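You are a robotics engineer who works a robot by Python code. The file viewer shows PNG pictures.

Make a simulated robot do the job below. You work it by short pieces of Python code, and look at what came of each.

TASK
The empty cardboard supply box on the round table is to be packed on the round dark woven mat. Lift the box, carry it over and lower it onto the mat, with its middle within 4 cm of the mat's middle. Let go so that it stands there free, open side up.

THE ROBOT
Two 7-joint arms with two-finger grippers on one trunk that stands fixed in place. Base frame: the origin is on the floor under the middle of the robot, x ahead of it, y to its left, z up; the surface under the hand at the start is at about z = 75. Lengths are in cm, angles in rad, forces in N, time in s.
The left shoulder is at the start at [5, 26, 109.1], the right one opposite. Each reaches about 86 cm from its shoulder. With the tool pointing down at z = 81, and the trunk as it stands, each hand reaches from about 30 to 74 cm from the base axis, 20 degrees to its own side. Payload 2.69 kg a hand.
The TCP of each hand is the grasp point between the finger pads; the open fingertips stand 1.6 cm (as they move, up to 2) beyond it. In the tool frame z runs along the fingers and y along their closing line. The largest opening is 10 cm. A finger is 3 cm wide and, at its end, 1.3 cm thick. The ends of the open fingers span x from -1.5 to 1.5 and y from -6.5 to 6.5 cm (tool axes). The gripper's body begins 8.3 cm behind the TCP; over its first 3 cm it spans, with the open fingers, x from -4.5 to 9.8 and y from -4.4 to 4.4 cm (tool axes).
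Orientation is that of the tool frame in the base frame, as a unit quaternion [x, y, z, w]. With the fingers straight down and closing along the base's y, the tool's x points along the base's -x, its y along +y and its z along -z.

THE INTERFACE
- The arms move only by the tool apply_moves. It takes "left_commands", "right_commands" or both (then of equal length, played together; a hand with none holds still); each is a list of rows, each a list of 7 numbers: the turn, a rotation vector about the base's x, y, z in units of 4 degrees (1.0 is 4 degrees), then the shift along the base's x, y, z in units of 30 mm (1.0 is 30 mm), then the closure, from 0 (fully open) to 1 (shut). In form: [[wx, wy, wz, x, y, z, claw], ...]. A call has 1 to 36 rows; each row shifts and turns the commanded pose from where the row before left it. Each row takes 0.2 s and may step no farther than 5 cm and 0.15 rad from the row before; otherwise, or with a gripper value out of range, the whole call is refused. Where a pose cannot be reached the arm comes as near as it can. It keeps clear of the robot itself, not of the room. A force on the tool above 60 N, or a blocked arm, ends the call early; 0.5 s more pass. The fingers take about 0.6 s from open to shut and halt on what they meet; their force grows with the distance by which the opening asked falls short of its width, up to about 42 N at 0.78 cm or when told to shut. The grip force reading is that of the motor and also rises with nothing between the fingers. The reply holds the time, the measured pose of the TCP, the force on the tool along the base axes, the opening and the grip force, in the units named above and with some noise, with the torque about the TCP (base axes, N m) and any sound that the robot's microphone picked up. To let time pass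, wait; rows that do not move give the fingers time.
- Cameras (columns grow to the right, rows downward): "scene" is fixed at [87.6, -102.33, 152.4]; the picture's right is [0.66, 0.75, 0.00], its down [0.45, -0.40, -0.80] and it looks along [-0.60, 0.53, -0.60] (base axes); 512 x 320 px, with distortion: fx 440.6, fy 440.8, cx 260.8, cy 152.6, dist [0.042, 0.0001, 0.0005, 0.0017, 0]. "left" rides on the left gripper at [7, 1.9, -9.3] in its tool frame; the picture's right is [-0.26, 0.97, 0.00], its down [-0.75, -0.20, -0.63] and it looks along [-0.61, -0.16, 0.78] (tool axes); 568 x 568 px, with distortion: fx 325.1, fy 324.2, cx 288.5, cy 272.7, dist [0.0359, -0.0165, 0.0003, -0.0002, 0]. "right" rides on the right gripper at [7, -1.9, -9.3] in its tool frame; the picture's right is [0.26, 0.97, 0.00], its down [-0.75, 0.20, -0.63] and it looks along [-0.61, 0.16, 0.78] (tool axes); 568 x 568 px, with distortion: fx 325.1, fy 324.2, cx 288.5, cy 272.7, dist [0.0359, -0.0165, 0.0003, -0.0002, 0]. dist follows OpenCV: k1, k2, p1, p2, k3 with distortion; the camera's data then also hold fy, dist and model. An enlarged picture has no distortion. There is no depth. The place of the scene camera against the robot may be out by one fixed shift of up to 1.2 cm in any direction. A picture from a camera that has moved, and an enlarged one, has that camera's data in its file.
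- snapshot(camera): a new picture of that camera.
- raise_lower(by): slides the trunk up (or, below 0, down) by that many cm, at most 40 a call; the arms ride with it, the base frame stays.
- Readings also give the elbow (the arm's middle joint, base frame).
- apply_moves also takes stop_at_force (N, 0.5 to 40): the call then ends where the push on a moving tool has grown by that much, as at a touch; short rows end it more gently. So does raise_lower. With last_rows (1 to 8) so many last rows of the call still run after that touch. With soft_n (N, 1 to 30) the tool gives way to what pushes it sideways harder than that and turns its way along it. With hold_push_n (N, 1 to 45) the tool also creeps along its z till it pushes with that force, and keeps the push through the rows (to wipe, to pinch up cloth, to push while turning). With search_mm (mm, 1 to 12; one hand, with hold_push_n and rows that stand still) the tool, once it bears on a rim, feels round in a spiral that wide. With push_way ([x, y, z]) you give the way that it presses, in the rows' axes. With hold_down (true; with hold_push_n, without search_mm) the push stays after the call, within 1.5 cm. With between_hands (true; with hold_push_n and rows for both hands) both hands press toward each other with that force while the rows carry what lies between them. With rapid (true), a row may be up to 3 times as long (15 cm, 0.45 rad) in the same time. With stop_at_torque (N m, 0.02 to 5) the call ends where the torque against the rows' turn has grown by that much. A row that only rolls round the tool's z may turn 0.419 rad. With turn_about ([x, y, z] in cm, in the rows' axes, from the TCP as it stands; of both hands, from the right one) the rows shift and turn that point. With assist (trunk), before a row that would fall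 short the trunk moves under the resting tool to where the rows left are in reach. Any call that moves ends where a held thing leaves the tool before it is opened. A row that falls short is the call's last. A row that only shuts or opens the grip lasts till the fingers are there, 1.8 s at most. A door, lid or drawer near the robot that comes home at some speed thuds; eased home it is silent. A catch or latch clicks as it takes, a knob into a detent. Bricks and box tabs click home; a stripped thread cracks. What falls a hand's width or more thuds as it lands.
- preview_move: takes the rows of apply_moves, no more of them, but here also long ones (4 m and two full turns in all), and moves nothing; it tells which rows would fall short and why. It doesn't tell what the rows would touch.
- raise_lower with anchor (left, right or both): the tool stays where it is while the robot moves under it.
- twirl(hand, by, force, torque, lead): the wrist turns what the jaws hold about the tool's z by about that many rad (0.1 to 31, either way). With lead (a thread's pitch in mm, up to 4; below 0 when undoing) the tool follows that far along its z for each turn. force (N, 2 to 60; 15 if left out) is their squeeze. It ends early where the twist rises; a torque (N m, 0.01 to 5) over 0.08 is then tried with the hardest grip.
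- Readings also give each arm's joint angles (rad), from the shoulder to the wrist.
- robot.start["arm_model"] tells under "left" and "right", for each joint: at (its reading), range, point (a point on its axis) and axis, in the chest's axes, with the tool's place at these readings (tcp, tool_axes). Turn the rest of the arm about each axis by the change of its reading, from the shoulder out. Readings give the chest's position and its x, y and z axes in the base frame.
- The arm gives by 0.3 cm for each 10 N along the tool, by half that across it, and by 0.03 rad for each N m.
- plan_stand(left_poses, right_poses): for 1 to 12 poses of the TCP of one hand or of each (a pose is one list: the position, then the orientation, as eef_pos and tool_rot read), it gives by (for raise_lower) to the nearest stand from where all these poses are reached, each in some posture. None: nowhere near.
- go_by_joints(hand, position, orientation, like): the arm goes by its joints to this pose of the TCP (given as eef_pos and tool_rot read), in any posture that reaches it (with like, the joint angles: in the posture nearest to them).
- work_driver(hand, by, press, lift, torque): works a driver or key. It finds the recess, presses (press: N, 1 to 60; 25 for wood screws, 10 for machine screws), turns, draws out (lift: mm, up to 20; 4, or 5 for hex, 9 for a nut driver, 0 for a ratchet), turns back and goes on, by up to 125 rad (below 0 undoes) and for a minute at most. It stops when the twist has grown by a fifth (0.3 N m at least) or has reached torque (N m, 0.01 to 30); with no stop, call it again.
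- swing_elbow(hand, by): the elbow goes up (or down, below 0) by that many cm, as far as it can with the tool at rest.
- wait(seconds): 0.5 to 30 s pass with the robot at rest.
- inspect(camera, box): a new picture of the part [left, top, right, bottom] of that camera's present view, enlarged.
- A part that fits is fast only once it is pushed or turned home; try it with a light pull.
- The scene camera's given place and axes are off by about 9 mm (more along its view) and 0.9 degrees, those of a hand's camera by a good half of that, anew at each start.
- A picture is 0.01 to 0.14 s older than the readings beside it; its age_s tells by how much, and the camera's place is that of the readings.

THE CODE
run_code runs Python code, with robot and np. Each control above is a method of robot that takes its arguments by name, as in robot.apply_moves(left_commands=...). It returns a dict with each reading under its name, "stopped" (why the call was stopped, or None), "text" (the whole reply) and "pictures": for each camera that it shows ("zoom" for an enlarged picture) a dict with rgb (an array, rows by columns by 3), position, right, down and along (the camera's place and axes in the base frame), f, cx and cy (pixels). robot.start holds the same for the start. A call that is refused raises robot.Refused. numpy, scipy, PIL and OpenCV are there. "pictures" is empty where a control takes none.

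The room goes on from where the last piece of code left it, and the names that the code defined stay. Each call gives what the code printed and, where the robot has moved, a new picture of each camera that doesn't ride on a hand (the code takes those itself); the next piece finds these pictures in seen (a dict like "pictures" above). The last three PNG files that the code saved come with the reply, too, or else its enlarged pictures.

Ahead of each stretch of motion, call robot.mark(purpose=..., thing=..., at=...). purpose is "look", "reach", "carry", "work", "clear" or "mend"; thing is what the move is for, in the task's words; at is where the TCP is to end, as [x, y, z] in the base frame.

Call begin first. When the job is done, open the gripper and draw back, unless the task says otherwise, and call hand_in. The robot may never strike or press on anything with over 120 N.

Request:
begin()

```text
The code runs in /workdir/runs/start0.
time_s: 0.0
left_eef_pos: [43.9, -7.3, 111.91]
left_tool_rot: [0.0, 1.0, 0.0, 0.0]
left_ft_force: [0.3, -0.1, -0.1]
left_ft_torque: [-0.02, 0.0, 0.0]
left_width: 10.0
left_grasp_force: 0.1
left_joint angles: [1.948, -0.072, -1.328, 1.178, -1.288, 1.901, -1.798]
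left_elbow: [35.49, 21.73, 121.54]
right_eef_pos: [38.01, -47.23, 93.25]
right_tool_rot: [0.001, 1.0, 0.0, 0.001]
right_ft_force: [-0.3, 0.6, -0.2]
right_ft_torque: [-0.01, 0.01, 0.0]
right_width: 10.02
right_grasp_force: 0.1
right_joint angles: [-0.101, 1.885, 0.031, 1.963, 1.836, -1.386, 0.391]
right_elbow: [8.16, -57.36, 119.31]
trunk travel left (down, up): [-14.9, 17.4]
chest position: [-0.02, -0.11, 108.93]
chest axes: [[1.0, 0.0, 0.0], [0.0, 1.0, 0.0], [0.0, 0.0, 1.0]]
at 0 s; pictures: scene
```

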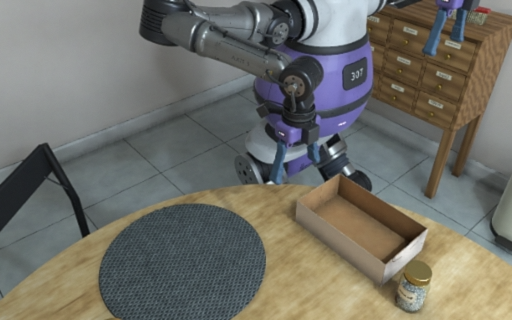

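```python
from PIL import Image
import cv2, os
print(os.getcwd())
print(robot.start.keys())
p=robot.start['pictures']['scene']
print({k:v for k,v in p.items() if k!='rgb'})
S=robot.snapshot(camera='scene')['pictures']['scene']
L=robot.snapshot(camera='left')['pictures']['left']
R=robot.snapshot(camera='right')['pictures']['right']
for n,p in (('L',L),('R',R)):
    print({k:v for k,v in p.items() if k!='rgb'})
Image.fromarray(S['rgb']).resize((1536,960),Image.LANCZOS).save('S.png')
Image.fromarray(L['rgb']).save('L.png')
Image.fromarray(R['rgb']).save('R.png')
print(robot.start['arm_model'])
```

```text
/workdir/runs/start0
dict_keys(['stopped', 'text', 'time_s', 'left_eef_pos', 'left_tool_rot', 'left_ft_force', 'left_ft_torque', 'left_width', 'left_grasp_force', 'left_joint angles', 'left_elbow', 'right_eef_pos', 'right_tool_rot', 'right_ft_force', 'right_ft_torque', 'right_width', 'right_grasp_force', 'right_joint angles', 'right_elbow', 'trunk travel left (down, up)', 'chest position', 'chest axes', 'pictures', 'arm_model'])
{'position': array([  87.6 , -102.33,  152.4 ]), 'right': array([0.6647, 0.7471, 0.    ]), 'down': array([ 0.4505, -0.4008, -0.7978]), 'along': array([-0.5961,  0.5302, -0.6029]), 'f': 440.6, 'cx': 260.8, 'cy': 152.6, 'fy': 440.8, 'dist': array([0.042 , 0.0001, 0.0005, 0.0017, 0.    ]), 'model': 'radial', 'age_s': 0.043}
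{'position': array([ 37.  ,  -5.28, 121.36]), 'right': array([2.595e-01, 9.657e-01, 3.000e-04]), 'down': array([ 0.7496, -0.2016,  0.6304]), 'along': array([ 0.6088, -0.1634, -0.7762]), 'f': 325.1, 'cx': 288.5, 'cy': 272.7, 'fy': 324.2, 'dist': array([ 0.0359, -0.0165,  0.0003, -0.0002,  0.    ]), 'model': 'radial', 'age_s': 0.032}
{'position': array([ 30.96, -49.02, 102.61]), 'right': array([-0.257 ,  0.9664, -0.0013]), 'down': array([0.7511, 0.2007, 0.6289]), 'along': array([ 0.608 ,  0.1607, -0.7775]), 'f': 325.1, 'cx': 288.5, 'cy': 272.7, 'fy': 324.2, 'dist': array([ 0.0359, -0.0165,  0.0003, -0.0002,  0.    ]), 'model': 'radial', 'age_s': 0.021}
{'left': {'at': [1.94849, -0.07173, -1.32767, 1.17862, -1.28788, 1.90049, -1.79734], 'range': [[-1.15192, 2.96706], [-0.40143, 2.56563], [-2.56563, 2.56563], [0.03491, 2.51327], [-2.86234, 2.86234], [-2.00713, 2.00713], [-3.00197, 3.00197]], 'point': [[5.0, 19.14, 0.0], [5.0, 26.0, 0.0], [14.18, 25.29, 3.64], [35.29, 21.7, 12.53], [39.3, 12.87, 16.38], [43.92, -7.2, 23.42], [43.92, -7.2, 17.92]], 'axis': [[0.0, -1.0, 0.0], [-0.3687, 0.0, 0.9295], [-0.9272, 0.0717, -0.3678], [0.3418, -0.2401, -0.9086], [-0.2126, 0.922, -0.3237], [0.9744, 0.2247, -0.0001], [0.0001, -0.0001, 1.0]], 'slides': [False, False, False, False, False, False, False], 'tcp': [43.92, -7.19, 2.92], 'tool_axes': [[-1.0, -0.0001, 0.0001], [-0.0001, 1.0, 0.0001], [-0.0001, 0.0001, -1.0]]}, 'right': {'at': [-0.10071, 1.88583, 0.03176, 1.96367, 1.83556, -1.38666, 0.3906], 'range': [[-1.15192, 2.96706], [-0.40143, 2.56563], [-2.56563, 2.56563], [0.03491, 2.51327], [-2.86234, 2.86234], [-2.00713, 2.00713], [-3.00197, 3.00197]], 'point': [[5.0, -19.14, 0.0], [5.0, -26.0, 0.0], [5.31, -35.41, 3.05], [8.02, -57.36, 10.03], [18.16, -55.29, 8.67], [37.95, -47.17, 4.68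], [37.95, -47.17, -0.82]], 'axis': [[0.0, -1.0, 0.0], [-0.9949, 0.0, 0.1006], [0.0312, -0.9508, 0.3082], [0.064, 0.3096, 0.9487], [0.9095, 0.3731, -0.1832], [0.3796, -0.9251, 0.0005], [0.0001, -0.0005, -1.0]], 'slides': [False, False, False, False, False, False, False], 'tcp': [37.95, -47.18, -15.82], 'tool_axes': [[-1.0, 0.0012, -0.0001], [0.0012, 1.0, -0.0005], [0.0001, -0.0005, -1.0]]}}
at 0 s; pictures: S.png, L.png, R.png
```

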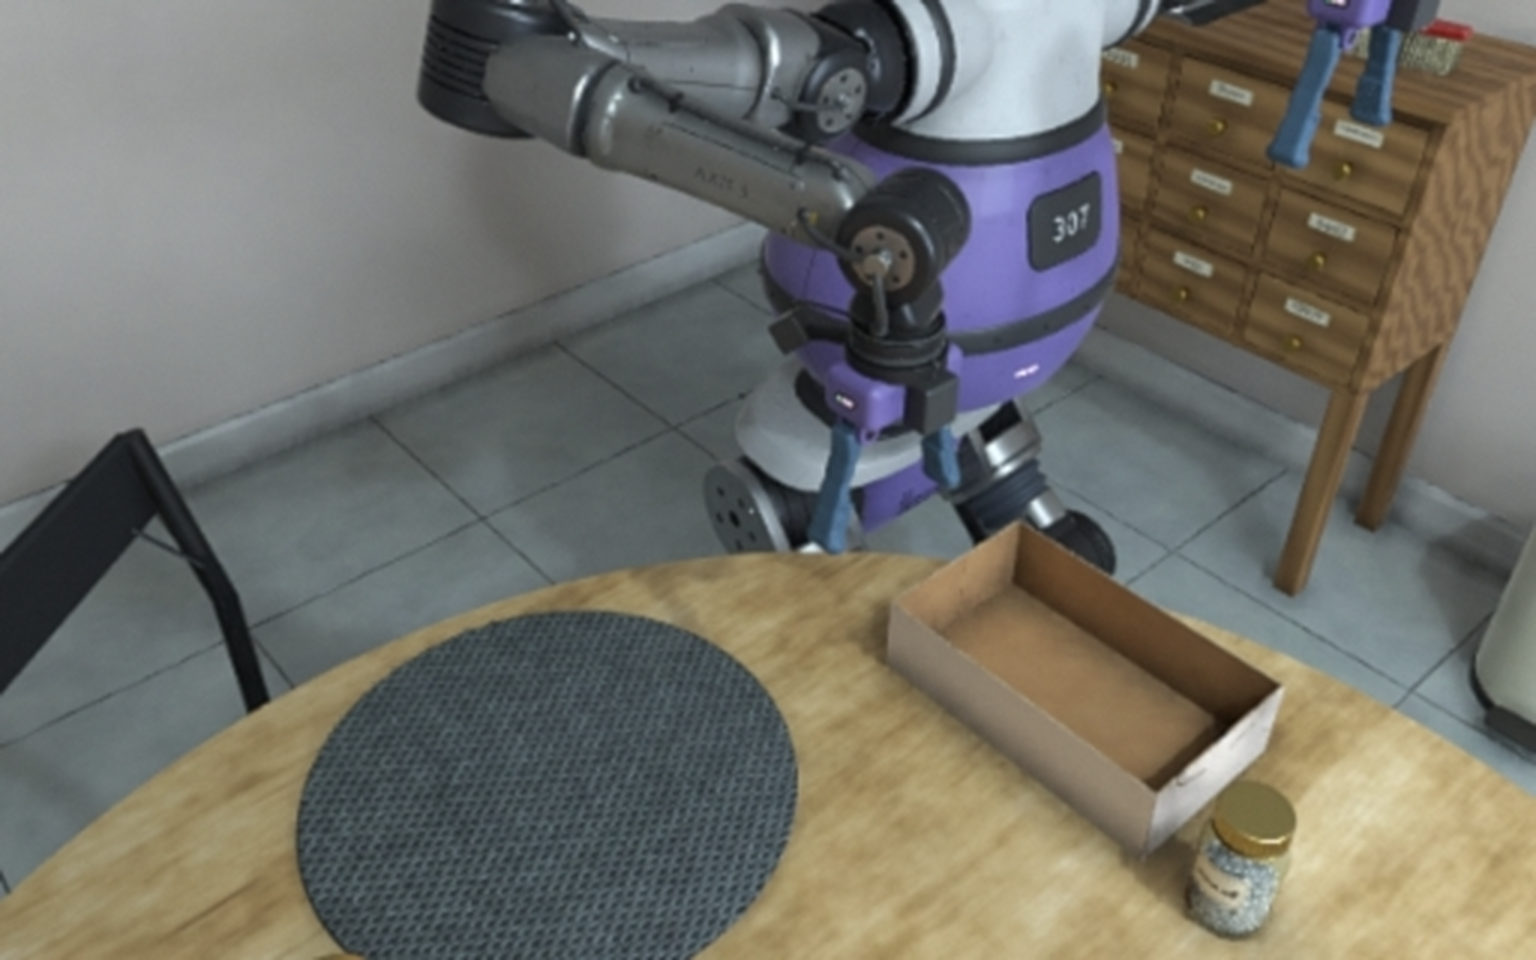

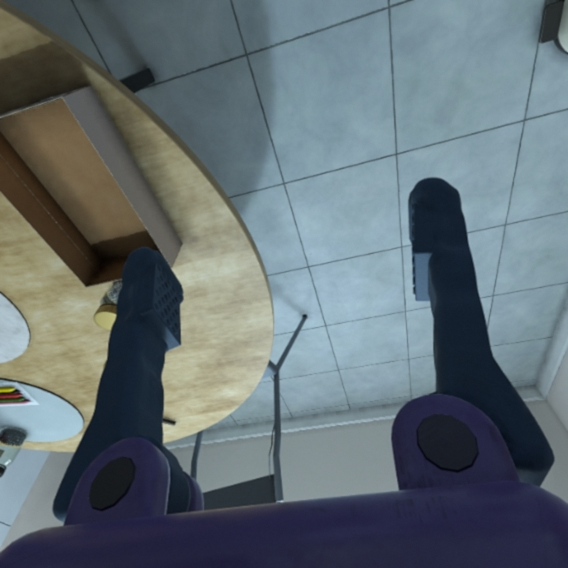

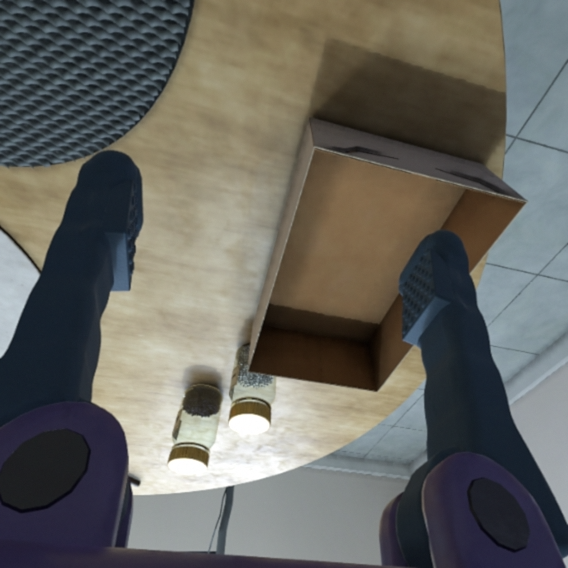

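```python
Z1=robot.inspect(camera='scene',box=[280,160,450,320])['pictures']['zoom']
Z2=robot.inspect(camera='right',box=[230,100,540,410])['pictures']['zoom']
Z3=robot.inspect(camera='left',box=[0,70,230,300])['pictures']['zoom']
for i,z in enumerate((Z1,Z2,Z3)):
    print(z['rgb'].shape,{k:v for k,v in z.items() if k!='rgb'})
    Image.fromarray(z['rgb']).save(f'Z{i+1}.png')
```

```text
(320, 512, 3) {'position': array([  87.6 , -102.33,  152.4 ]), 'right': array([0.6647, 0.7471, 0.    ]), 'down': array([ 0.4505, -0.4008, -0.7978]), 'along': array([-0.5961,  0.5302, -0.6029]), 'f': 887.0, 'cx': 48.2, 'cy': -14.7, 'age_s': 0.043}
(568, 568, 3) {'position': array([ 30.96, -49.02, 102.61]), 'right': array([-0.257 ,  0.9664, -0.0013]), 'down': array([0.7511, 0.2007, 0.6289]), 'along': array([ 0.608 ,  0.1607, -0.7775]), 'f': 598.9, 'cx': 109.5, 'cy': 316.1, 'age_s': 0.021}
(568, 568, 3) {'position': array([ 37.  ,  -5.28, 121.36]), 'right': array([2.595e-01, 9.657e-01, 3.000e-04]), 'down': array([ 0.7496, -0.2016,  0.6304]), 'along': array([ 0.6088, -0.1634, -0.7762]), 'f': 808.8, 'cx': 708.2, 'cy': 499.9, 'age_s': 0.032}
at 0 s; pictures: Z1.png, Z2.png, Z3.png
```

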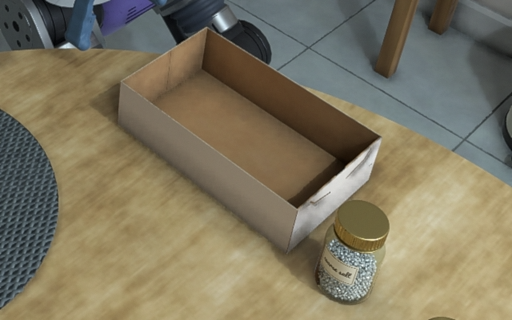

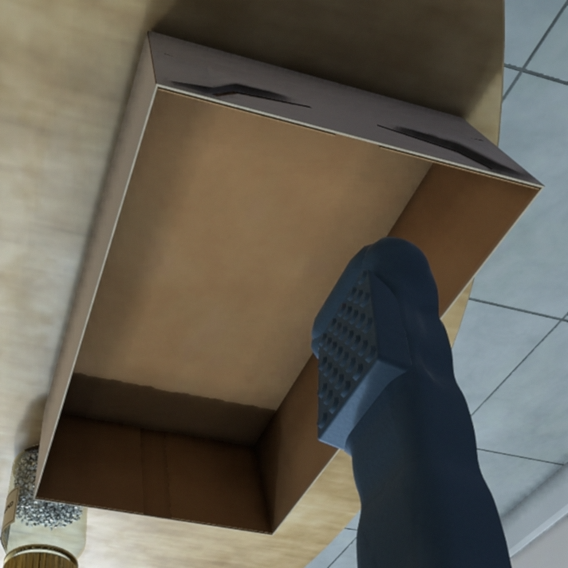

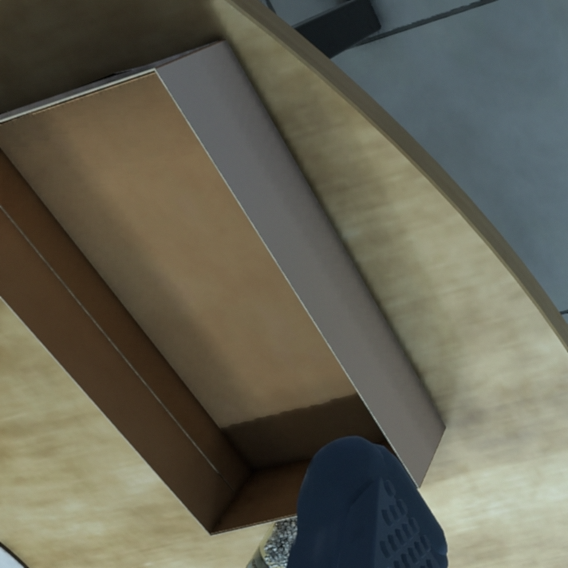

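```python
def ray(p,u,v):
    if 'dist' in p and p.get('dist') is not None:
        K=np.array([[p['f'],0,p['cx']],[0,p.get('fy',p['f']),p['cy']],[0,0,1]])
        x,y=cv2.undistortPoints(np.array([[[u,v]]],float),K,np.array(p['dist'],float))[0,0]
    else:
        x=(u-p['cx'])/p['f']; y=(v-p['cy'])/p['f']
    d=x*np.array(p['right'])+y*np.array(p['down'])+np.array(p['along'])
    return np.array(p['position'],float), d/np.linalg.norm(d)
def onz(p,u,v,z):
    o,d=ray(p,u,v); return o+d*(z-o[2])/d[2]
def tri(obs):
    A=np.zeros((3,3));b=np.zeros(3);rs=[]
    for p,u,v in obs:
        o,d=ray(p,u,v);M=np.eye(3)-np.outer(d,d);A+=M;b+=M@o;rs.append((o,M))
    X=np.linalg.solve(A,b)
    return X,[round(float(np.linalg.norm(M@(X-o))),2) for o,M in rs]
def proj(p,X):
    r=np.array(X)-p['position']; x=r@p['right']/(r@p['along']); y=r@p['down']/(r@p['along'])
    if p.get('dist') is not None:
        k1,k2,p1,p2,k3=p['dist']; r2=x*x+y*y; s=1+k1*r2+k2*r2*r2+k3*r2**3
        x,y=x*s+2*p1*x*y+p2*(r2+2*x*x), y*s+p1*(r2+2*y*y)+2*p2*x*y
    return np.array([p['cx']+p['f']*x,p['cy']+p.get('fy',p['f'])*y])
np.set_printoptions(precision=2,suppress=True)
# top corners: A near-right(-x,-y) B near-left(-x,+y) C far-left D far-right
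print('A',tri([(Z1,121.5,81),(Z2,157,86)]))
print('B',tri([(Z1,207,27.5),(Z2,541,187),(Z3,156,69)]), tri([(Z2,541,187),(Z3,156,69)]))
print('C',tri([(Z1,381,137.5),(Z2,272,533),(Z3,420,488)]), tri([(Z2,272,533),(Z3,420,488)]))
print('D',tri([(Z1,297,209),(Z2,35,498),(Z3,211,534)]), tri([(Z2,35,498),(Z3,211,534)]))
print('A0',tri([(Z1,118,123),(Z2,149,32)]))
print('B0',tri([(Z2,463,118),(Z3,226,41)]))
print('C0',tri([(Z1,369,179),(Z3,446,428)]))
for z in (74,75,76):
    print(z,'D0',onz(Z1,288,252,z),'A0',onz(Z1,118,123,z),onz(Z2,149,32,z),'B0',onz(Z2,463,118,z),onz(Z3,226,41,z))
# mat
def matpts(p,seed):
    im=cv2.GaussianBlur(p['rgb'],(0,0),1.0).astype(int)
    m=((im[...,0]-im[...,2])<18).astype(np.uint8)
    return m
m=matpts(S,None)
n,lab=cv2.connectedComponents(m)
mm=(lab==lab[260,180]).astype(np.uint8)
cs,_=cv2.findContours(mm,cv2.RETR_EXTERNAL,cv2.CHAIN_APPROX_NONE)
c=max(cs,key=len)[:,0]
c=c[c[:,1]<314]
def circ(P):
    A=np.c_[2*P[:,0],2*P[:,1],np.ones(len(P))];b=(P[:,:2]**2).sum(1)
    s=np.linalg.lstsq(A,b,rcond=None)[0];r=np.sqrt(s[2]+s[0]**2+s[1]**2)
    return s[:2],r,np.std(np.linalg.norm(P[:,:2]-s[:2],axis=1)-r)
matc=c
for z in (74,75,75.4,76):
    P=np.array([onz(S,u,v,z) for u,v in c]); print(z,circ(P))
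P=np.array([onz(R,u,v,75.3) for u,v in [(194,2),(187,35),(175,68),(157,102),(135,128),(110,145),(70,162),(35,167),(3,166)]]);print(P,circ(P))
```

```text
A (array([ 37.04, -45.83,  81.62]), [0.13, 0.13])
B (array([ 37.43, -30.77,  81.69]), [0.36, 0.6, 0.72]) (array([ 37.53, -30.55,  81.83]), [0.63, 0.63])
C (array([ 61.94, -30.62,  81.65]), [0.59, 0.47, 0.51]) (array([ 61.97, -30.32,  81.95]), [0.35, 0.35])
D (array([ 61.9 , -45.69,  81.73]), [0.56, 0.28, 0.45]) (array([ 62.18, -45.47,  81.76]), [0.21, 0.21])
A0 (array([ 36.96, -45.8 ,  74.63]), [0.17, 0.17])
B0 (array([ 37.47, -30.58,  75.17]), [0.72, 0.72])
C0 (array([ 62.22, -31.01,  74.92]), [0.36, 0.36])
74 D0 [ 61.47 -45.43  74.  ] A0 [ 36.48 -45.5   74.  ] [ 37.2  -45.58  74.  ] B0 [ 36.99 -29.74  74.  ] [ 38.2  -31.37  74.  ]
75 D0 [ 61.8  -46.16  75.  ] A0 [ 37.13 -46.23  75.  ] [ 36.98 -45.7   75.  ] B0 [ 36.78 -30.41  75.  ] [ 38.18 -30.82  75.  ]
76 D0 [ 62.13 -46.88  76.  ] A0 [ 37.79 -46.95  76.  ] [ 36.77 -45.82  76.  ] B0 [ 36.57 -31.09  76.  ] [ 38.15 -30.27  76.  ]
74 (array([ 28.28, -72.56]), np.float64(18.07303785929335), np.float64(0.10618936388541964))
75 (array([ 29.03, -72.94]), np.float64(17.842514417210484), np.float64(0.10483490771341136))
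75.4 (array([ 29.34, -73.1 ]), np.float64(17.750305040377416), np.float64(0.10429312524460903))
76 (array([ 29.79, -73.32]), np.float64(17.611990975127807), np.float64(0.10348045154140477))
[[ 32.33 -54.93  75.3 ]
 [ 34.17 -55.26  75.3 ]
 [ 36.3  -55.96  75.3 ]
 [ 38.87 -57.18  75.3 ]
 [ 41.23 -58.83  75.3 ]
 [ 43.13 -60.82  75.3 ]
 [ 45.48 -64.13  75.3 ]
 [ 46.71 -67.01  75.3 ]
 [ 47.31 -69.57  75.3 ]] (array([ 29.88, -72.4 ]), np.float64(17.65874482893712), np.float64(0.02634829471242531))
at 0 s; pictures: none, as the robot has not moved
```

```python
Z4=robot.inspect(camera='scene',box=[60,180,290,320])['pictures']['zoom']
Image.fromarray(Z4['rgb']).resize((1024,640),Image.LANCZOS).save('Z4.png')
print('jar1 lid',tri([(Z1,362,219),(R,249,424)]))
print('jar2 lid',onz(R,187,467,84))
for z in (75,80,84,90): print('thing at bottom',onz(S,113,319,z))
def rows_between(pts,claw):
    return [[0,0,0,*((np.array(b)-np.array(a))/3.0),claw] for a,b in zip(pts[:-1],pts[1:])]
st=np.array(robot.start['right_eef_pos'])
for gy,py in ((-30.7,-65.2),(-45.8,-80.2)):
    pts=[st,[49.6,gy,87],[49.6,gy,78.8],[49.6,gy,86],[29.5,py,86],[29.5,py,79],[29.5,py,92]]
    print(robot.preview_move(right_commands=rows_between(pts,0.5))['text'])
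```

```text
jar1 lid (array([ 67.35, -44.25,  84.42]), [0.38, 0.38])
jar2 lid [ 82.93 -49.86  84.  ]
thing at bottom [ 31.87 -91.    75.  ]
thing at bottom [ 35.47 -91.73  80.  ]
thing at bottom [ 38.35 -92.32  84.  ]
thing at bottom [ 42.67 -93.2   90.  ]
every row is in reach
every row is in reach
at 0 s; pictures: scene, Z4.png
```

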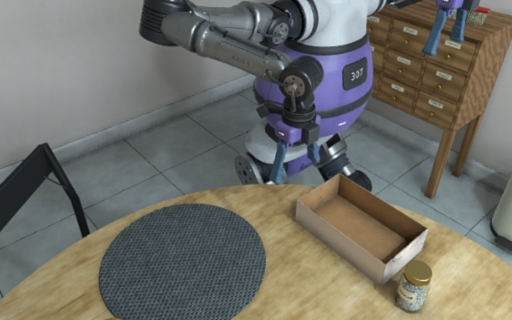

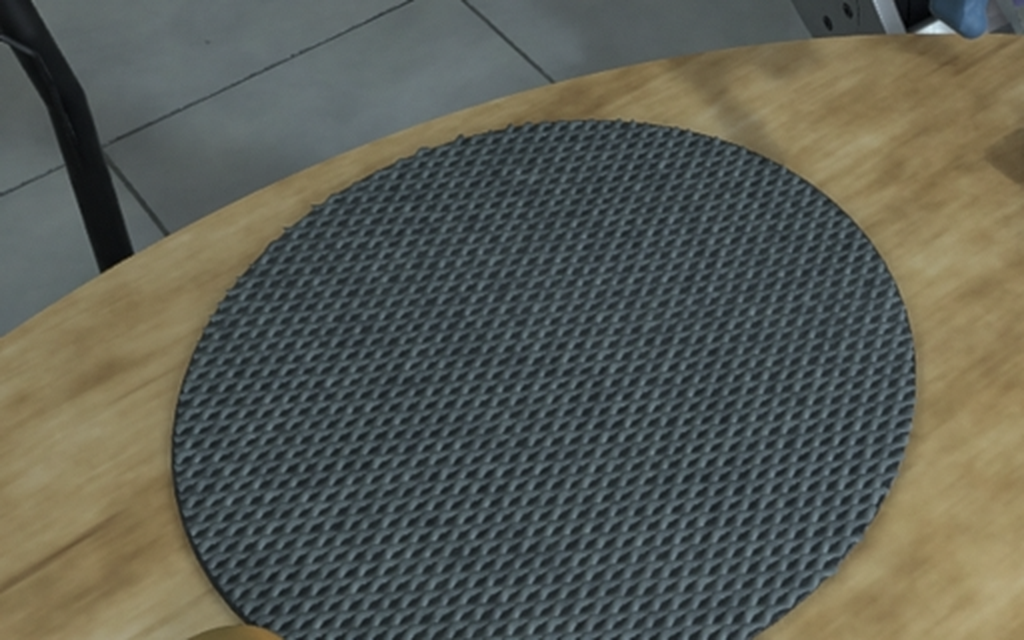

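```python
from math import comb
def bez(ctrl,n):
    ctrl=np.array(ctrl,float);k=len(ctrl)-1
    t=np.linspace(0,1,400)
    P=sum(comb(k,i)*((1-t)**(k-i)*t**i)[:,None]*ctrl[i] for i in range(k+1))
    s=np.r_[0,np.cumsum(np.linalg.norm(np.diff(P,axis=0),axis=1))]
    u=np.linspace(0,1,n+1);u=(3*u**2-2*u**3)*s[-1]
    return np.c_[[np.interp(u,s,P[:,j]) for j in range(3)]].T
def mkrows(P,c0,c1=None):
    n=len(P)-1;c=np.linspace(c0,c0 if c1 is None else c1,n+1)[1:]
    return [[0,0,0,*map(float,(P[i+1]-P[i])/3),float(c[i])] for i in range(n)]
def show(r):
    for k in ('stopped','time_s','right_eef_pos','right_tool_rot','right_ft_force','right_ft_torque','right_width','right_grasp_force','right_elbow'): print(k,r.get(k))
robot.mark(purpose='reach',thing='empty cardboard supply box',at=[49.6,-30.7,78.9])
P=bez([st,[47,-34,92],[49.6,-30.7,90],[49.6,-30.7,86]],9)
r=robot.apply_moves(right_commands=mkrows(P,0,0.5));cmd=P[-1].copy()
show(r)
R2=robot.snapshot(camera='right')['pictures']['right']
im=cv2.resize(R2['rgb'],None,fx=2,fy=2,interpolation=cv2.INTER_CUBIC)
for X in ([37.1,-45.8,81.7],[37.4,-30.7,81.7],[62,-30.6,81.7],[61.9,-45.7,81.7],[49.6,-30.7,81.7],[45,-30.7,81.7],[55,-30.7,81.7]):
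    u=proj(R2,X)*2+0.5
    if np.all(np.abs(u)<3000): cv2.circle(im,(int(u[0]),int(u[1])),4,(255,0,0),1)
Image.fromarray(im).save('R2.png')
```

```text
stopped None
time_s 2.2
right_eef_pos [49.57, -30.51, 86.0]
right_tool_rot [-0.001, 1.0, -0.002, 0.0]
right_ft_force [-0.3, 0.1, -0.3]
right_ft_torque [0.0, 0.03, -0.01]
right_width 5.0
right_grasp_force 0.0
right_elbow [27.12, -46.23, 122.96]
at 2 s; pictures: scene, R2.png
```

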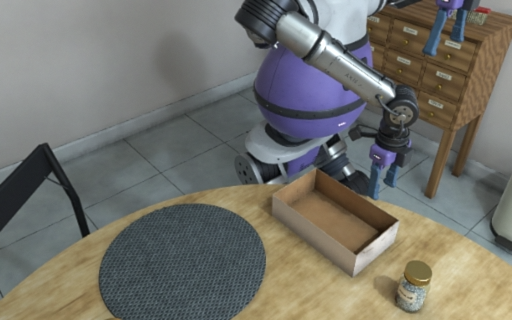

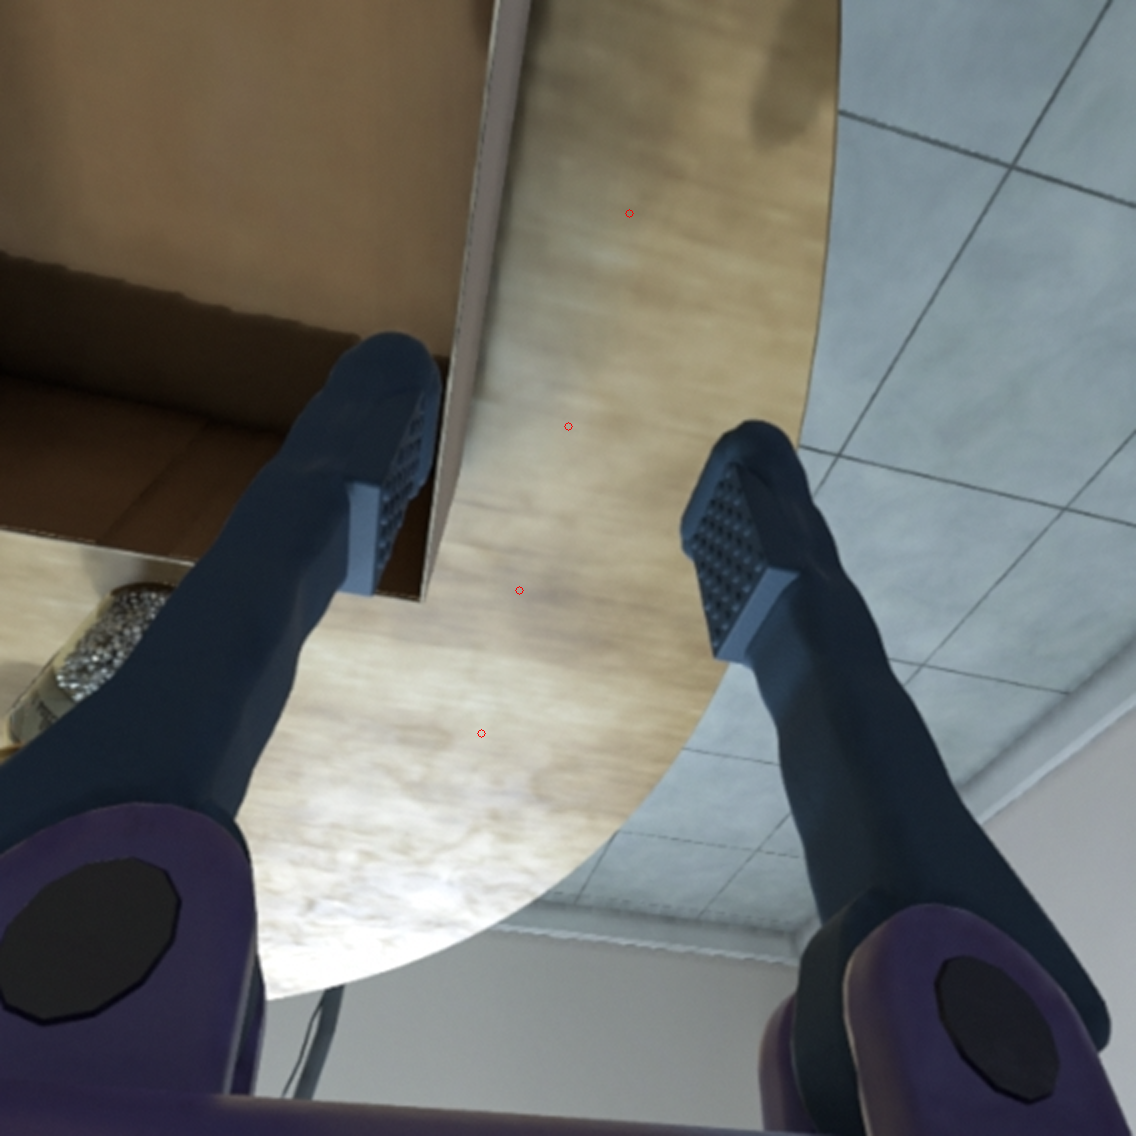

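```python
S1=seen['scene']
Z5=robot.inspect(camera='scene',box=[255,160,425,285])['pictures']['zoom']
L2=robot.snapshot(camera='left')['pictures']['left']
R3=robot.snapshot(camera='right')['pictures']['right']
S2=robot.snapshot(camera='scene')['pictures']['scene']
d=lambda a,b:(np.abs(cv2.GaussianBlur(a['rgb'],(0,0),1).astype(int)-cv2.GaussianBlur(b['rgb'],(0,0),1)).max(2)>25).sum()
print('changed px',d(S1,S2),d(R2,R3))
Image.fromarray(Z5['rgb']).resize((1024,640),Image.LANCZOS).save('Z5.png')
Image.fromarray(L2['rgb']).resize((1136,1136),Image.LANCZOS).save('L2.png')
Image.fromarray(R3['rgb']).resize((1136,1136),Image.LANCZOS).save('R3.png')
print(P)
```

```text
changed px 0 0
[[ 38.01 -47.23  93.25]
 [ 38.45 -46.58  93.19]
 [ 39.64 -44.84  93.  ]
 [ 41.36 -42.33  92.69]
 [ 43.41 -39.36  92.21]
 [ 45.55 -36.29  91.49]
 [ 47.56 -33.47  90.39]
 [ 49.03 -31.45  88.68]
 [ 49.56 -30.75  86.79]
 [ 49.6  -30.7   86.  ]]
at 2 s; pictures: Z5.png, L2.png, R3.png
```

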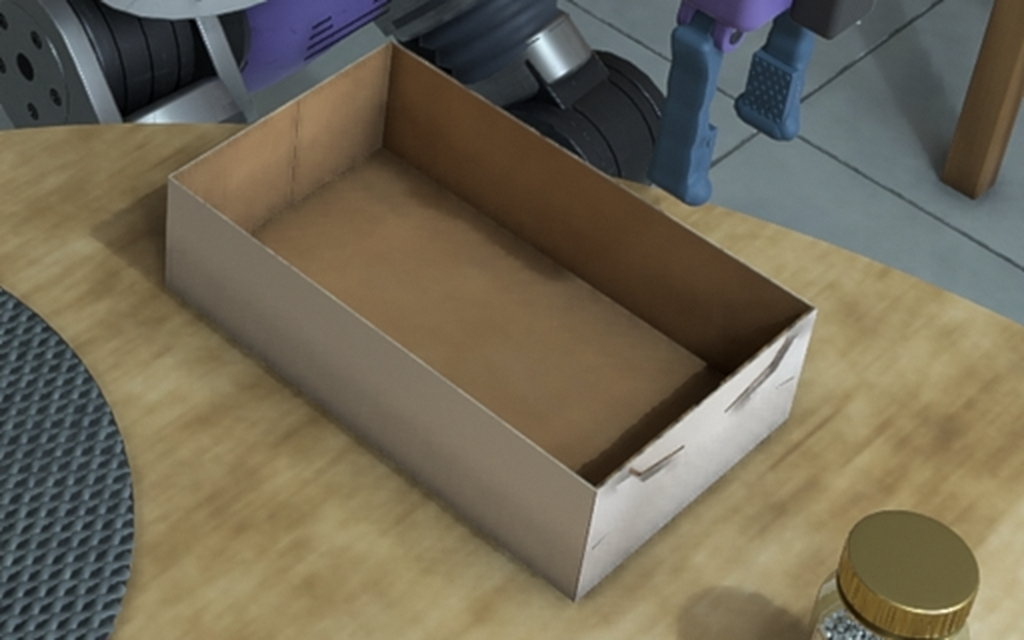

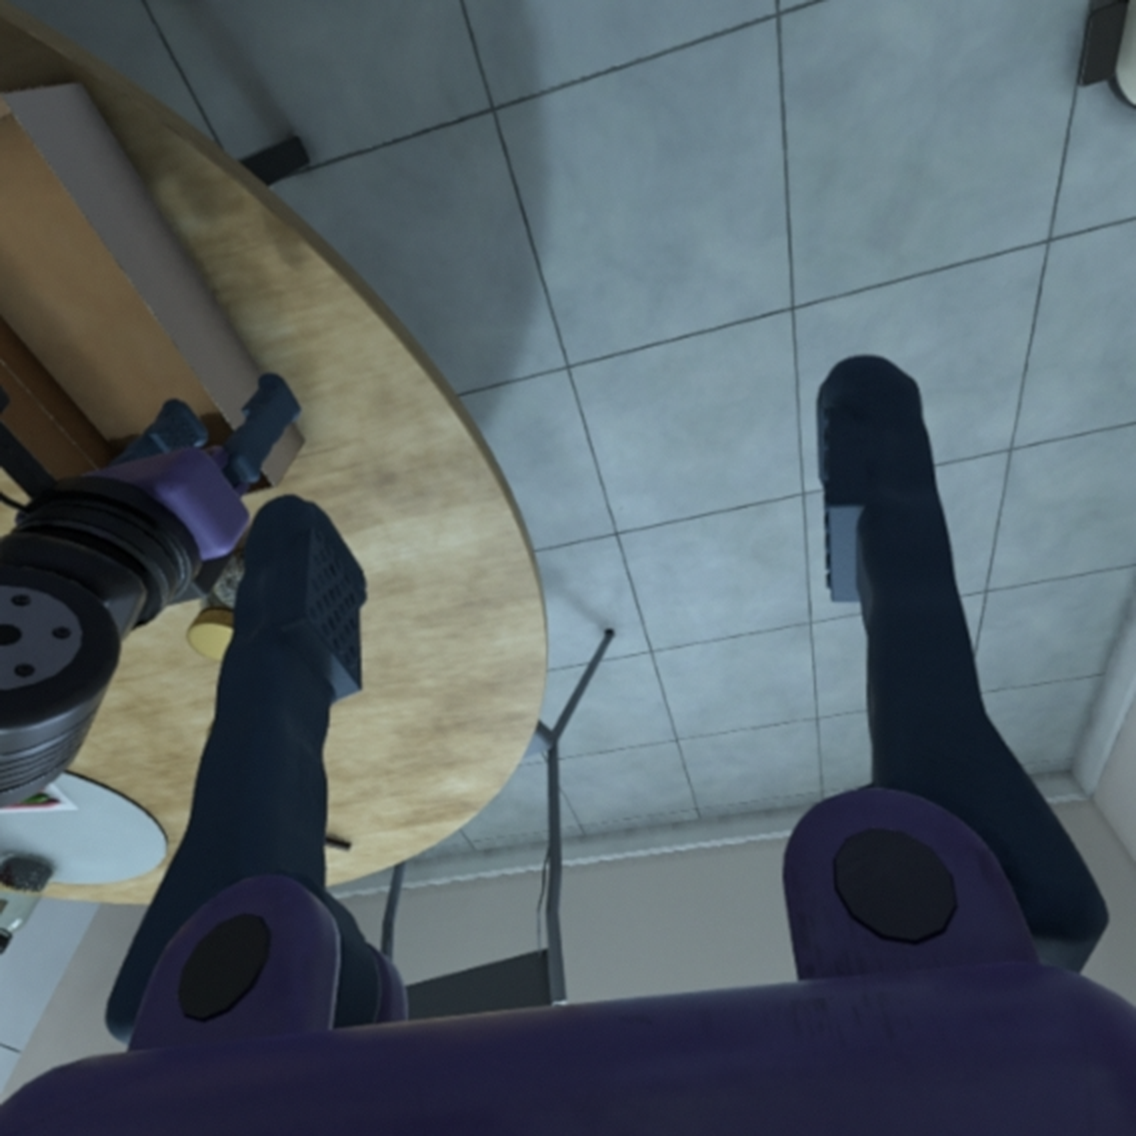

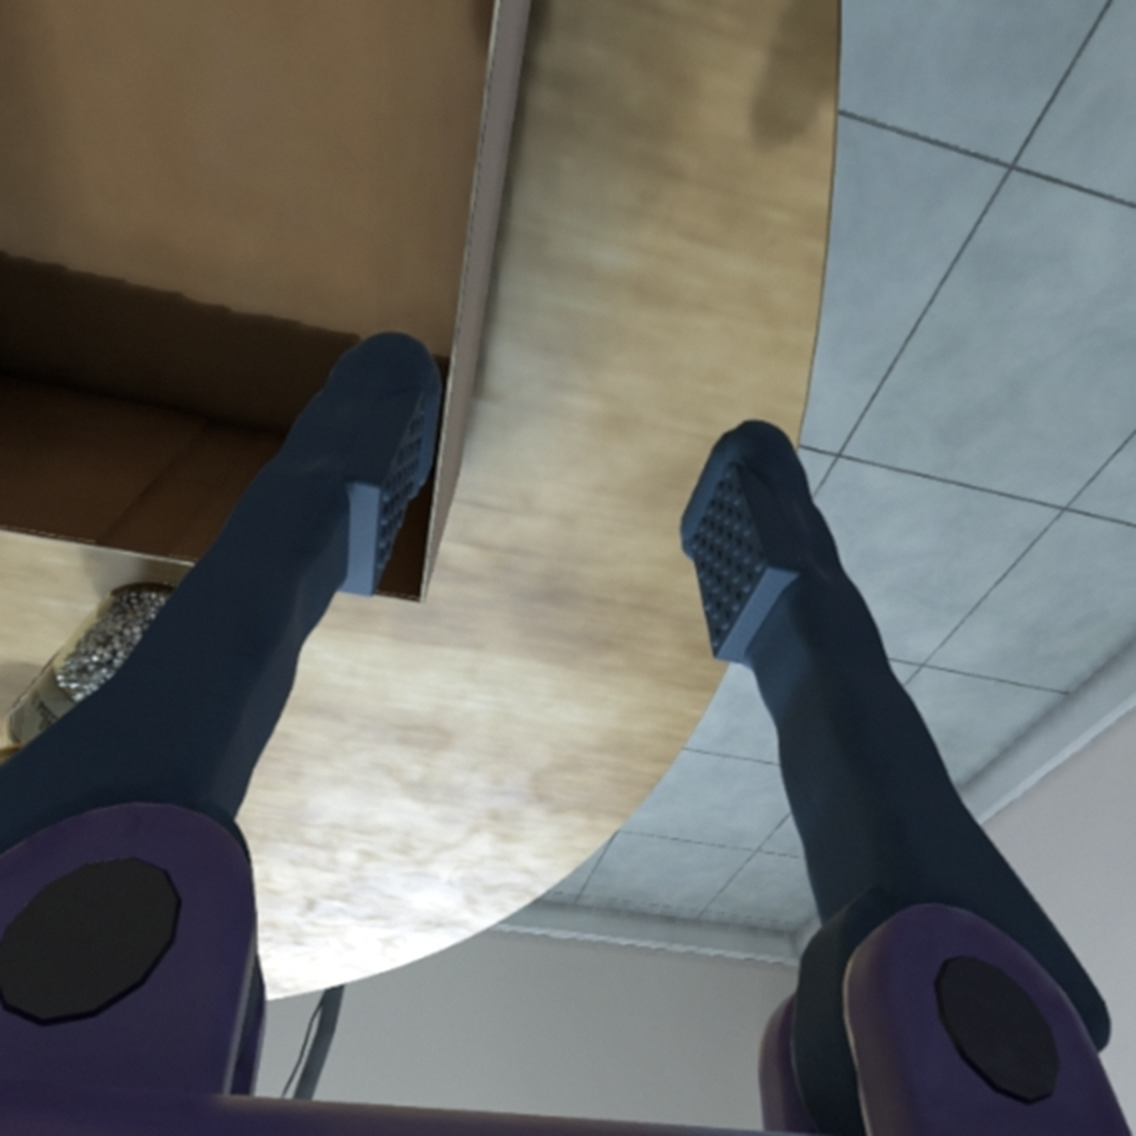

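```python
h=lambda u,v:((u-0.5)/2,(v-0.5)/2)
old={'A':(121.5,81),'B':(207,27.5),'C':(381,137.5),'D':(297,209)}
new={'A':(170,176),'B':(392,42),'C':(816,309),'D':(596,490)}
for k in old:
    a=onz(Z1,*old[k],81.7);b=onz(Z5,*h(*new[k]),81.7);print(k,a,b,b-a)
print('C',tri([(Z5,*h(816,309)),(R3,*h(422,601)),(L2,*h(274,486))]))
for uv in ((422,601),(449,360),(470,190),(496,2)): print(onz(R3,*h(*uv),81.7))
for uv in ((462,470),(497,240),(531,2)): print(onz(R3,*h(*uv),75))
```

```text
A [ 37.05 -46.02  81.7 ] [ 31.76 -48.87  81.7 ] [-5.3  -2.85  0.  ]
B [ 37.33 -31.19  81.7 ] [ 31.9  -34.01  81.7 ] [-5.44 -2.83  0.  ]
C [ 61.85 -31.44  81.7 ] [ 56.44 -33.84  81.7 ] [-5.42 -2.4   0.  ]
D [ 61.57 -46.17  81.7 ] [ 56.39 -48.76  81.7 ] [-5.18 -2.58  0.  ]
C (array([ 56.6 , -33.47,  81.51]), [0.31, 0.23, 0.43])
[ 56.13 -33.31  81.7 ]
[ 48.74 -33.57  81.7 ]
[ 45.39 -33.64  81.7 ]
[ 42.69 -33.66  81.7 ]
[ 55.91 -33.16  75.  ]
[ 47.91 -33.35  75.  ]
[ 42.59 -33.52  75.  ]
at 2 s; pictures: none, as the robot has not moved
```

```python
cur=np.array([49.58,-30.55,86.0])
G=np.array([44.1,-33.6,78.9])
robot.mark(purpose='reach',thing='empty cardboard supply box',at=G.tolist())
P=bez([cur,[45,-33.6,86.2],[44.1,-33.6,86],G],8)
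r=robot.apply_moves(right_commands=mkrows(P,0.5,0.6));cmd=G.copy()
show(r)
R4=robot.snapshot(camera='right')['pictures']['right']
Z6=robot.inspect(camera='scene',box=[255,140,425,285])['pictures']['zoom']
Image.fromarray(R4['rgb']).save('R4.png')
Image.fromarray(Z6['rgb']).resize((1024,640),Image.LANCZOS).save('Z6.png')
```

```text
stopped None
time_s 4.1
right_eef_pos [44.06, -33.71, 78.81]
right_tool_rot [0.0, 1.0, 0.0, -0.003]
right_ft_force [-0.1, 0.2, 0.1]
right_ft_torque [-0.03, 0.0, 0.01]
right_width 4.06
right_grasp_force 0.0
right_elbow [25.81, -49.22, 120.55]
at 4 s; pictures: scene, R4.png, Z6.png
```

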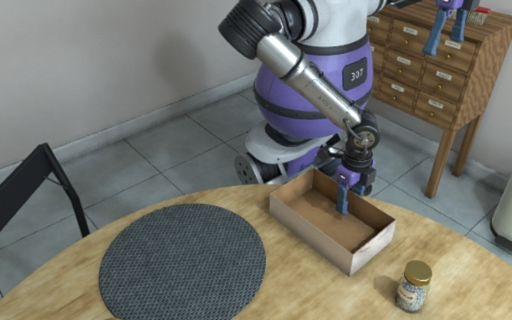

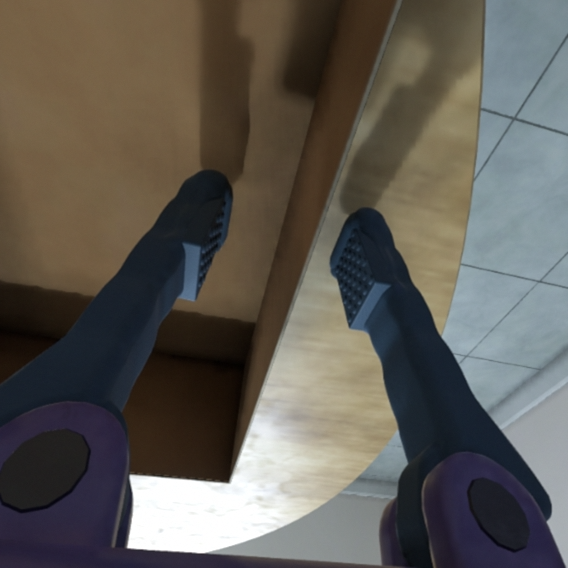

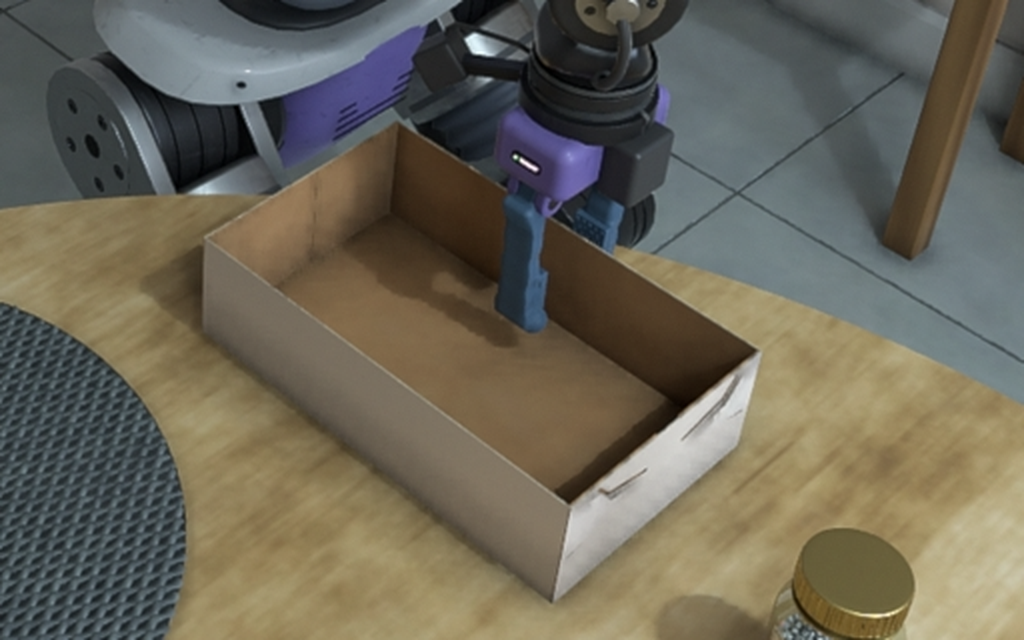

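```python
for uv in ((230,482),(282,335),(335,187),(400,2)): print(onz(R4,*uv,81.7))
for k,uv in {'A':(205,238),'B':(398,123),'C':(761,352),'D':(570,505)}.items(): print(k,onz(Z6,*h(*uv),81.7))
```

```text
[ 56.34 -33.55  81.7 ]
[ 44.46 -33.78  81.7 ]
[ 39.55 -33.86  81.7 ]
[ 36.49 -33.94  81.7 ]
A [ 31.2  -49.24  81.7 ]
B [ 31.39 -34.35  81.7 ]
C [ 55.89 -34.16  81.7 ]
D [ 55.74 -48.98  81.7 ]
at 4 s; pictures: none, as the robot has not moved
```

```python
r=robot.apply_moves(right_commands=[[0,0,0,0,0,0,1.0]]);show(r)
R5=robot.snapshot(camera='right')['pictures']['right']
if r['right_grasp_force']>10 and r['right_width']<0.8:
    robot.mark(purpose='carry',thing='empty cardboard supply box',at=[29.9,-65.2,79.3])
    P=bez([cmd,cmd+[0,0,3],cmd+[-0.5,-1,6]],5)
    r=robot.apply_moves(right_commands=mkrows(P,1.0));cmd=P[-1].copy();show(r)
R6=robot.snapshot(camera='right')['pictures']['right']
Z7=robot.inspect(camera='scene',box=[245,125,425,285])['pictures']['zoom']
Image.fromarray(np.hstack([R5['rgb'],R6['rgb']])).save('R6.png')
Image.fromarray(Z7['rgb']).resize((1024,640),Image.LANCZOS).save('Z7.png')
```

```text
stopped None
time_s 4.9
right_eef_pos [44.08, -33.71, 78.83]
right_tool_rot [0.0, 1.0, 0.0, -0.002]
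right_ft_force [0.3, -0.2, 0.0]
right_ft_torque [0.0, 0.0, 0.05]
right_width 0.23
right_grasp_force 37.7
right_elbow [25.81, -49.22, 120.55]
stopped None
time_s 6.4
right_eef_pos [43.63, -34.63, 84.99]
right_tool_rot [0.0, 1.0, 0.001, -0.002]
right_ft_force [-0.1, -1.3, 0.0]
right_ft_torque [0.05, 0.04, 0.01]
right_width 0.23
right_grasp_force 38.0
right_elbow [22.13, -50.83, 122.75]
at 6 s; pictures: scene, R6.png, Z7.png
```

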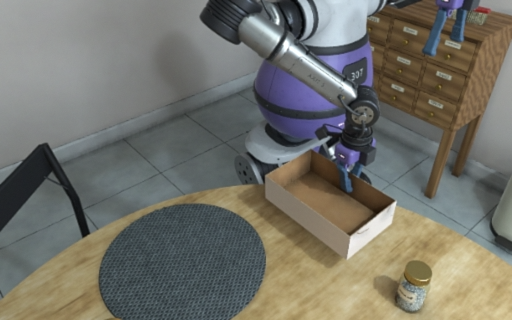

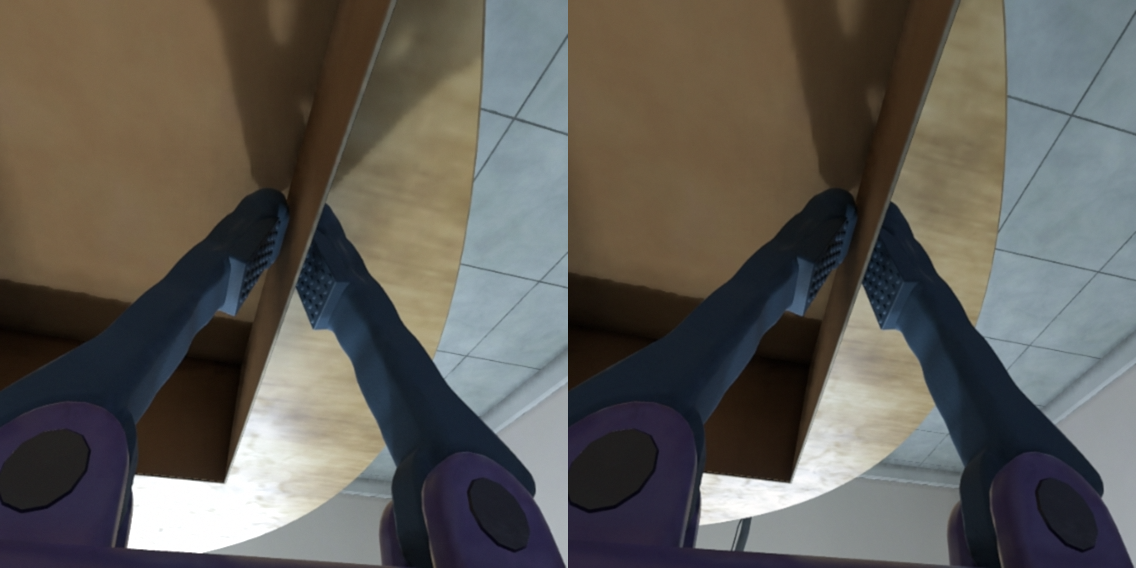

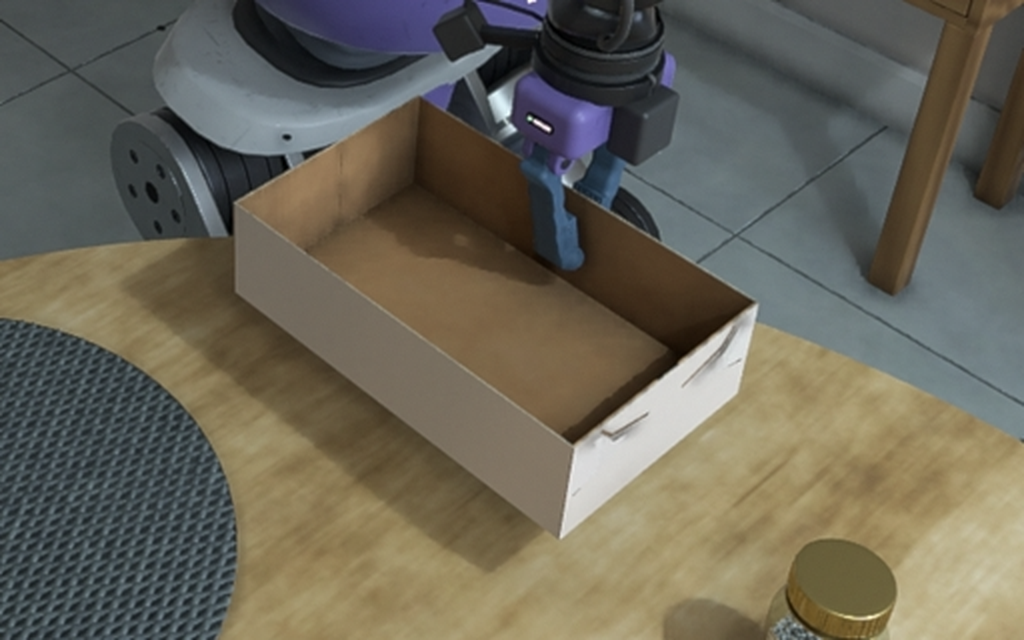

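```python
from scipy.optimize import least_squares
from scipy.spatial.transform import Rotation as Ro
def model(q,dim):
    l,w,hh=dim
    C={'A':(-l/2,-w/2,hh),'B':(-l/2,w/2,hh),'C':(l/2,w/2,hh),'D':(l/2,-w/2,hh),'A0':(-l/2,-w/2,0),'C0':(l/2,w/2,0),'D0':(l/2,-w/2,0),'B0':(-l/2,w/2,0)}
    return {k:Ro.from_rotvec(q[3:6]).apply(v)+q[:3] for k,v in C.items()}
dim=(24.6,14.9,6.8)
def fit(p,obs,q0):
    f=lambda q:np.concatenate([proj(p,model(q,dim)[k])-np.array(h(*uv)) for k,uv in obs.items()])
    s=least_squares(f,q0);return s.x[:3],np.degrees(s.x[3:]),np.abs(s.fun).max()
print(fit(Z6,{'A':(205,238),'B':(398,123),'C':(761,352),'D':(570,505),'A0':(203,333),'D0':(553,602),'C0':(739,446)},[44,-41,75,0,0,0]))
print(fit(Z7,{'A':(236,202),'B':(419,96),'C':(757,303),'D':(574,446),'A0':(236,291),'D0':(561,539),'C0':(738,392)},[44,-41,81,0,0,0]))
def matfit(p):
    m=matpts(p,None);n,lab=cv2.connectedComponents(m);mm=(lab==lab[260,180]).astype(np.uint8)
    c=max(cv2.findContours(mm,cv2.RETR_EXTERNAL,cv2.CHAIN_APPROX_NONE)[0],key=len)[:,0];c=c[c[:,1]<314]
    return circ(np.array([onz(p,u,v,75.3) for u,v in c]))
print(matfit(seen['scene']),matfit(S))
T=np.array([29.8,-65.2,82.0])
P=bez([cmd,cmd+[-2,-5,1.5],T+[1,3,5],T],13)
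print(P);print(robot.preview_move(right_commands=mkrows(P,1.0))['text'])
```

```text
(array([ 44.02, -42.25,  75.46]), array([-0.68, -1.11, -0.22]), np.float64(0.7044833521557905))
(array([ 43.33, -43.03,  81.28]), array([ 0.98, -0.55, -0.53]), np.float64(0.6110636660937985))
(array([ 29.26, -73.06]), np.float64(17.770621117751116), np.float64(0.10714061324185523)) (array([ 29.26, -73.06]), np.float64(17.7733573845856), np.float64(0.10442857086180982))
[[ 43.6  -34.6   84.9 ]
 [ 43.39 -35.12  85.04]
 [ 42.76 -36.58  85.32]
 [ 41.76 -38.82  85.6 ]
 [ 40.47 -41.66  85.82]
 [ 38.97 -44.92  85.95]
 [ 37.35 -48.44  85.95]
 [ 35.68 -52.04  85.82]
 [ 34.06 -55.55  85.51]
 [ 32.58 -58.78  85.01]
 [ 31.33 -61.56  84.3 ]
 [ 30.42 -63.65  83.39]
 [ 29.92 -64.86  82.45]
 [ 29.8  -65.2   82.  ]]
every row is in reach
at 6 s; pictures: scene
```

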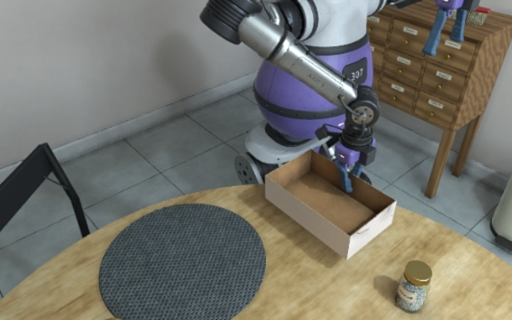

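```python
robot.mark(purpose='carry',thing='empty cardboard supply box',at=[29.8,-65.2,79.2])
r=robot.apply_moves(right_commands=mkrows(P,1.0));cmd=P[-1].copy();show(r)
R7=robot.snapshot(camera='right')['pictures']['right']
Z8=robot.inspect(camera='scene',box=[65,170,305,320])['pictures']['zoom']
Image.fromarray(R7['rgb']).save('R7.png')
Image.fromarray(Z8['rgb']).resize((1024,640),Image.LANCZOS).save('Z8.png')
```

```text
stopped None
time_s 9.3
right_eef_pos [29.8, -65.3, 82.04]
right_tool_rot [-0.001, 1.0, -0.002, 0.0]
right_ft_force [-0.3, -0.1, -0.7]
right_ft_torque [0.01, 0.01, 0.0]
right_width 0.23
right_grasp_force 37.7
right_elbow [3.81, -57.51, 119.33]
at 9 s; pictures: scene, R7.png, Z8.png
```

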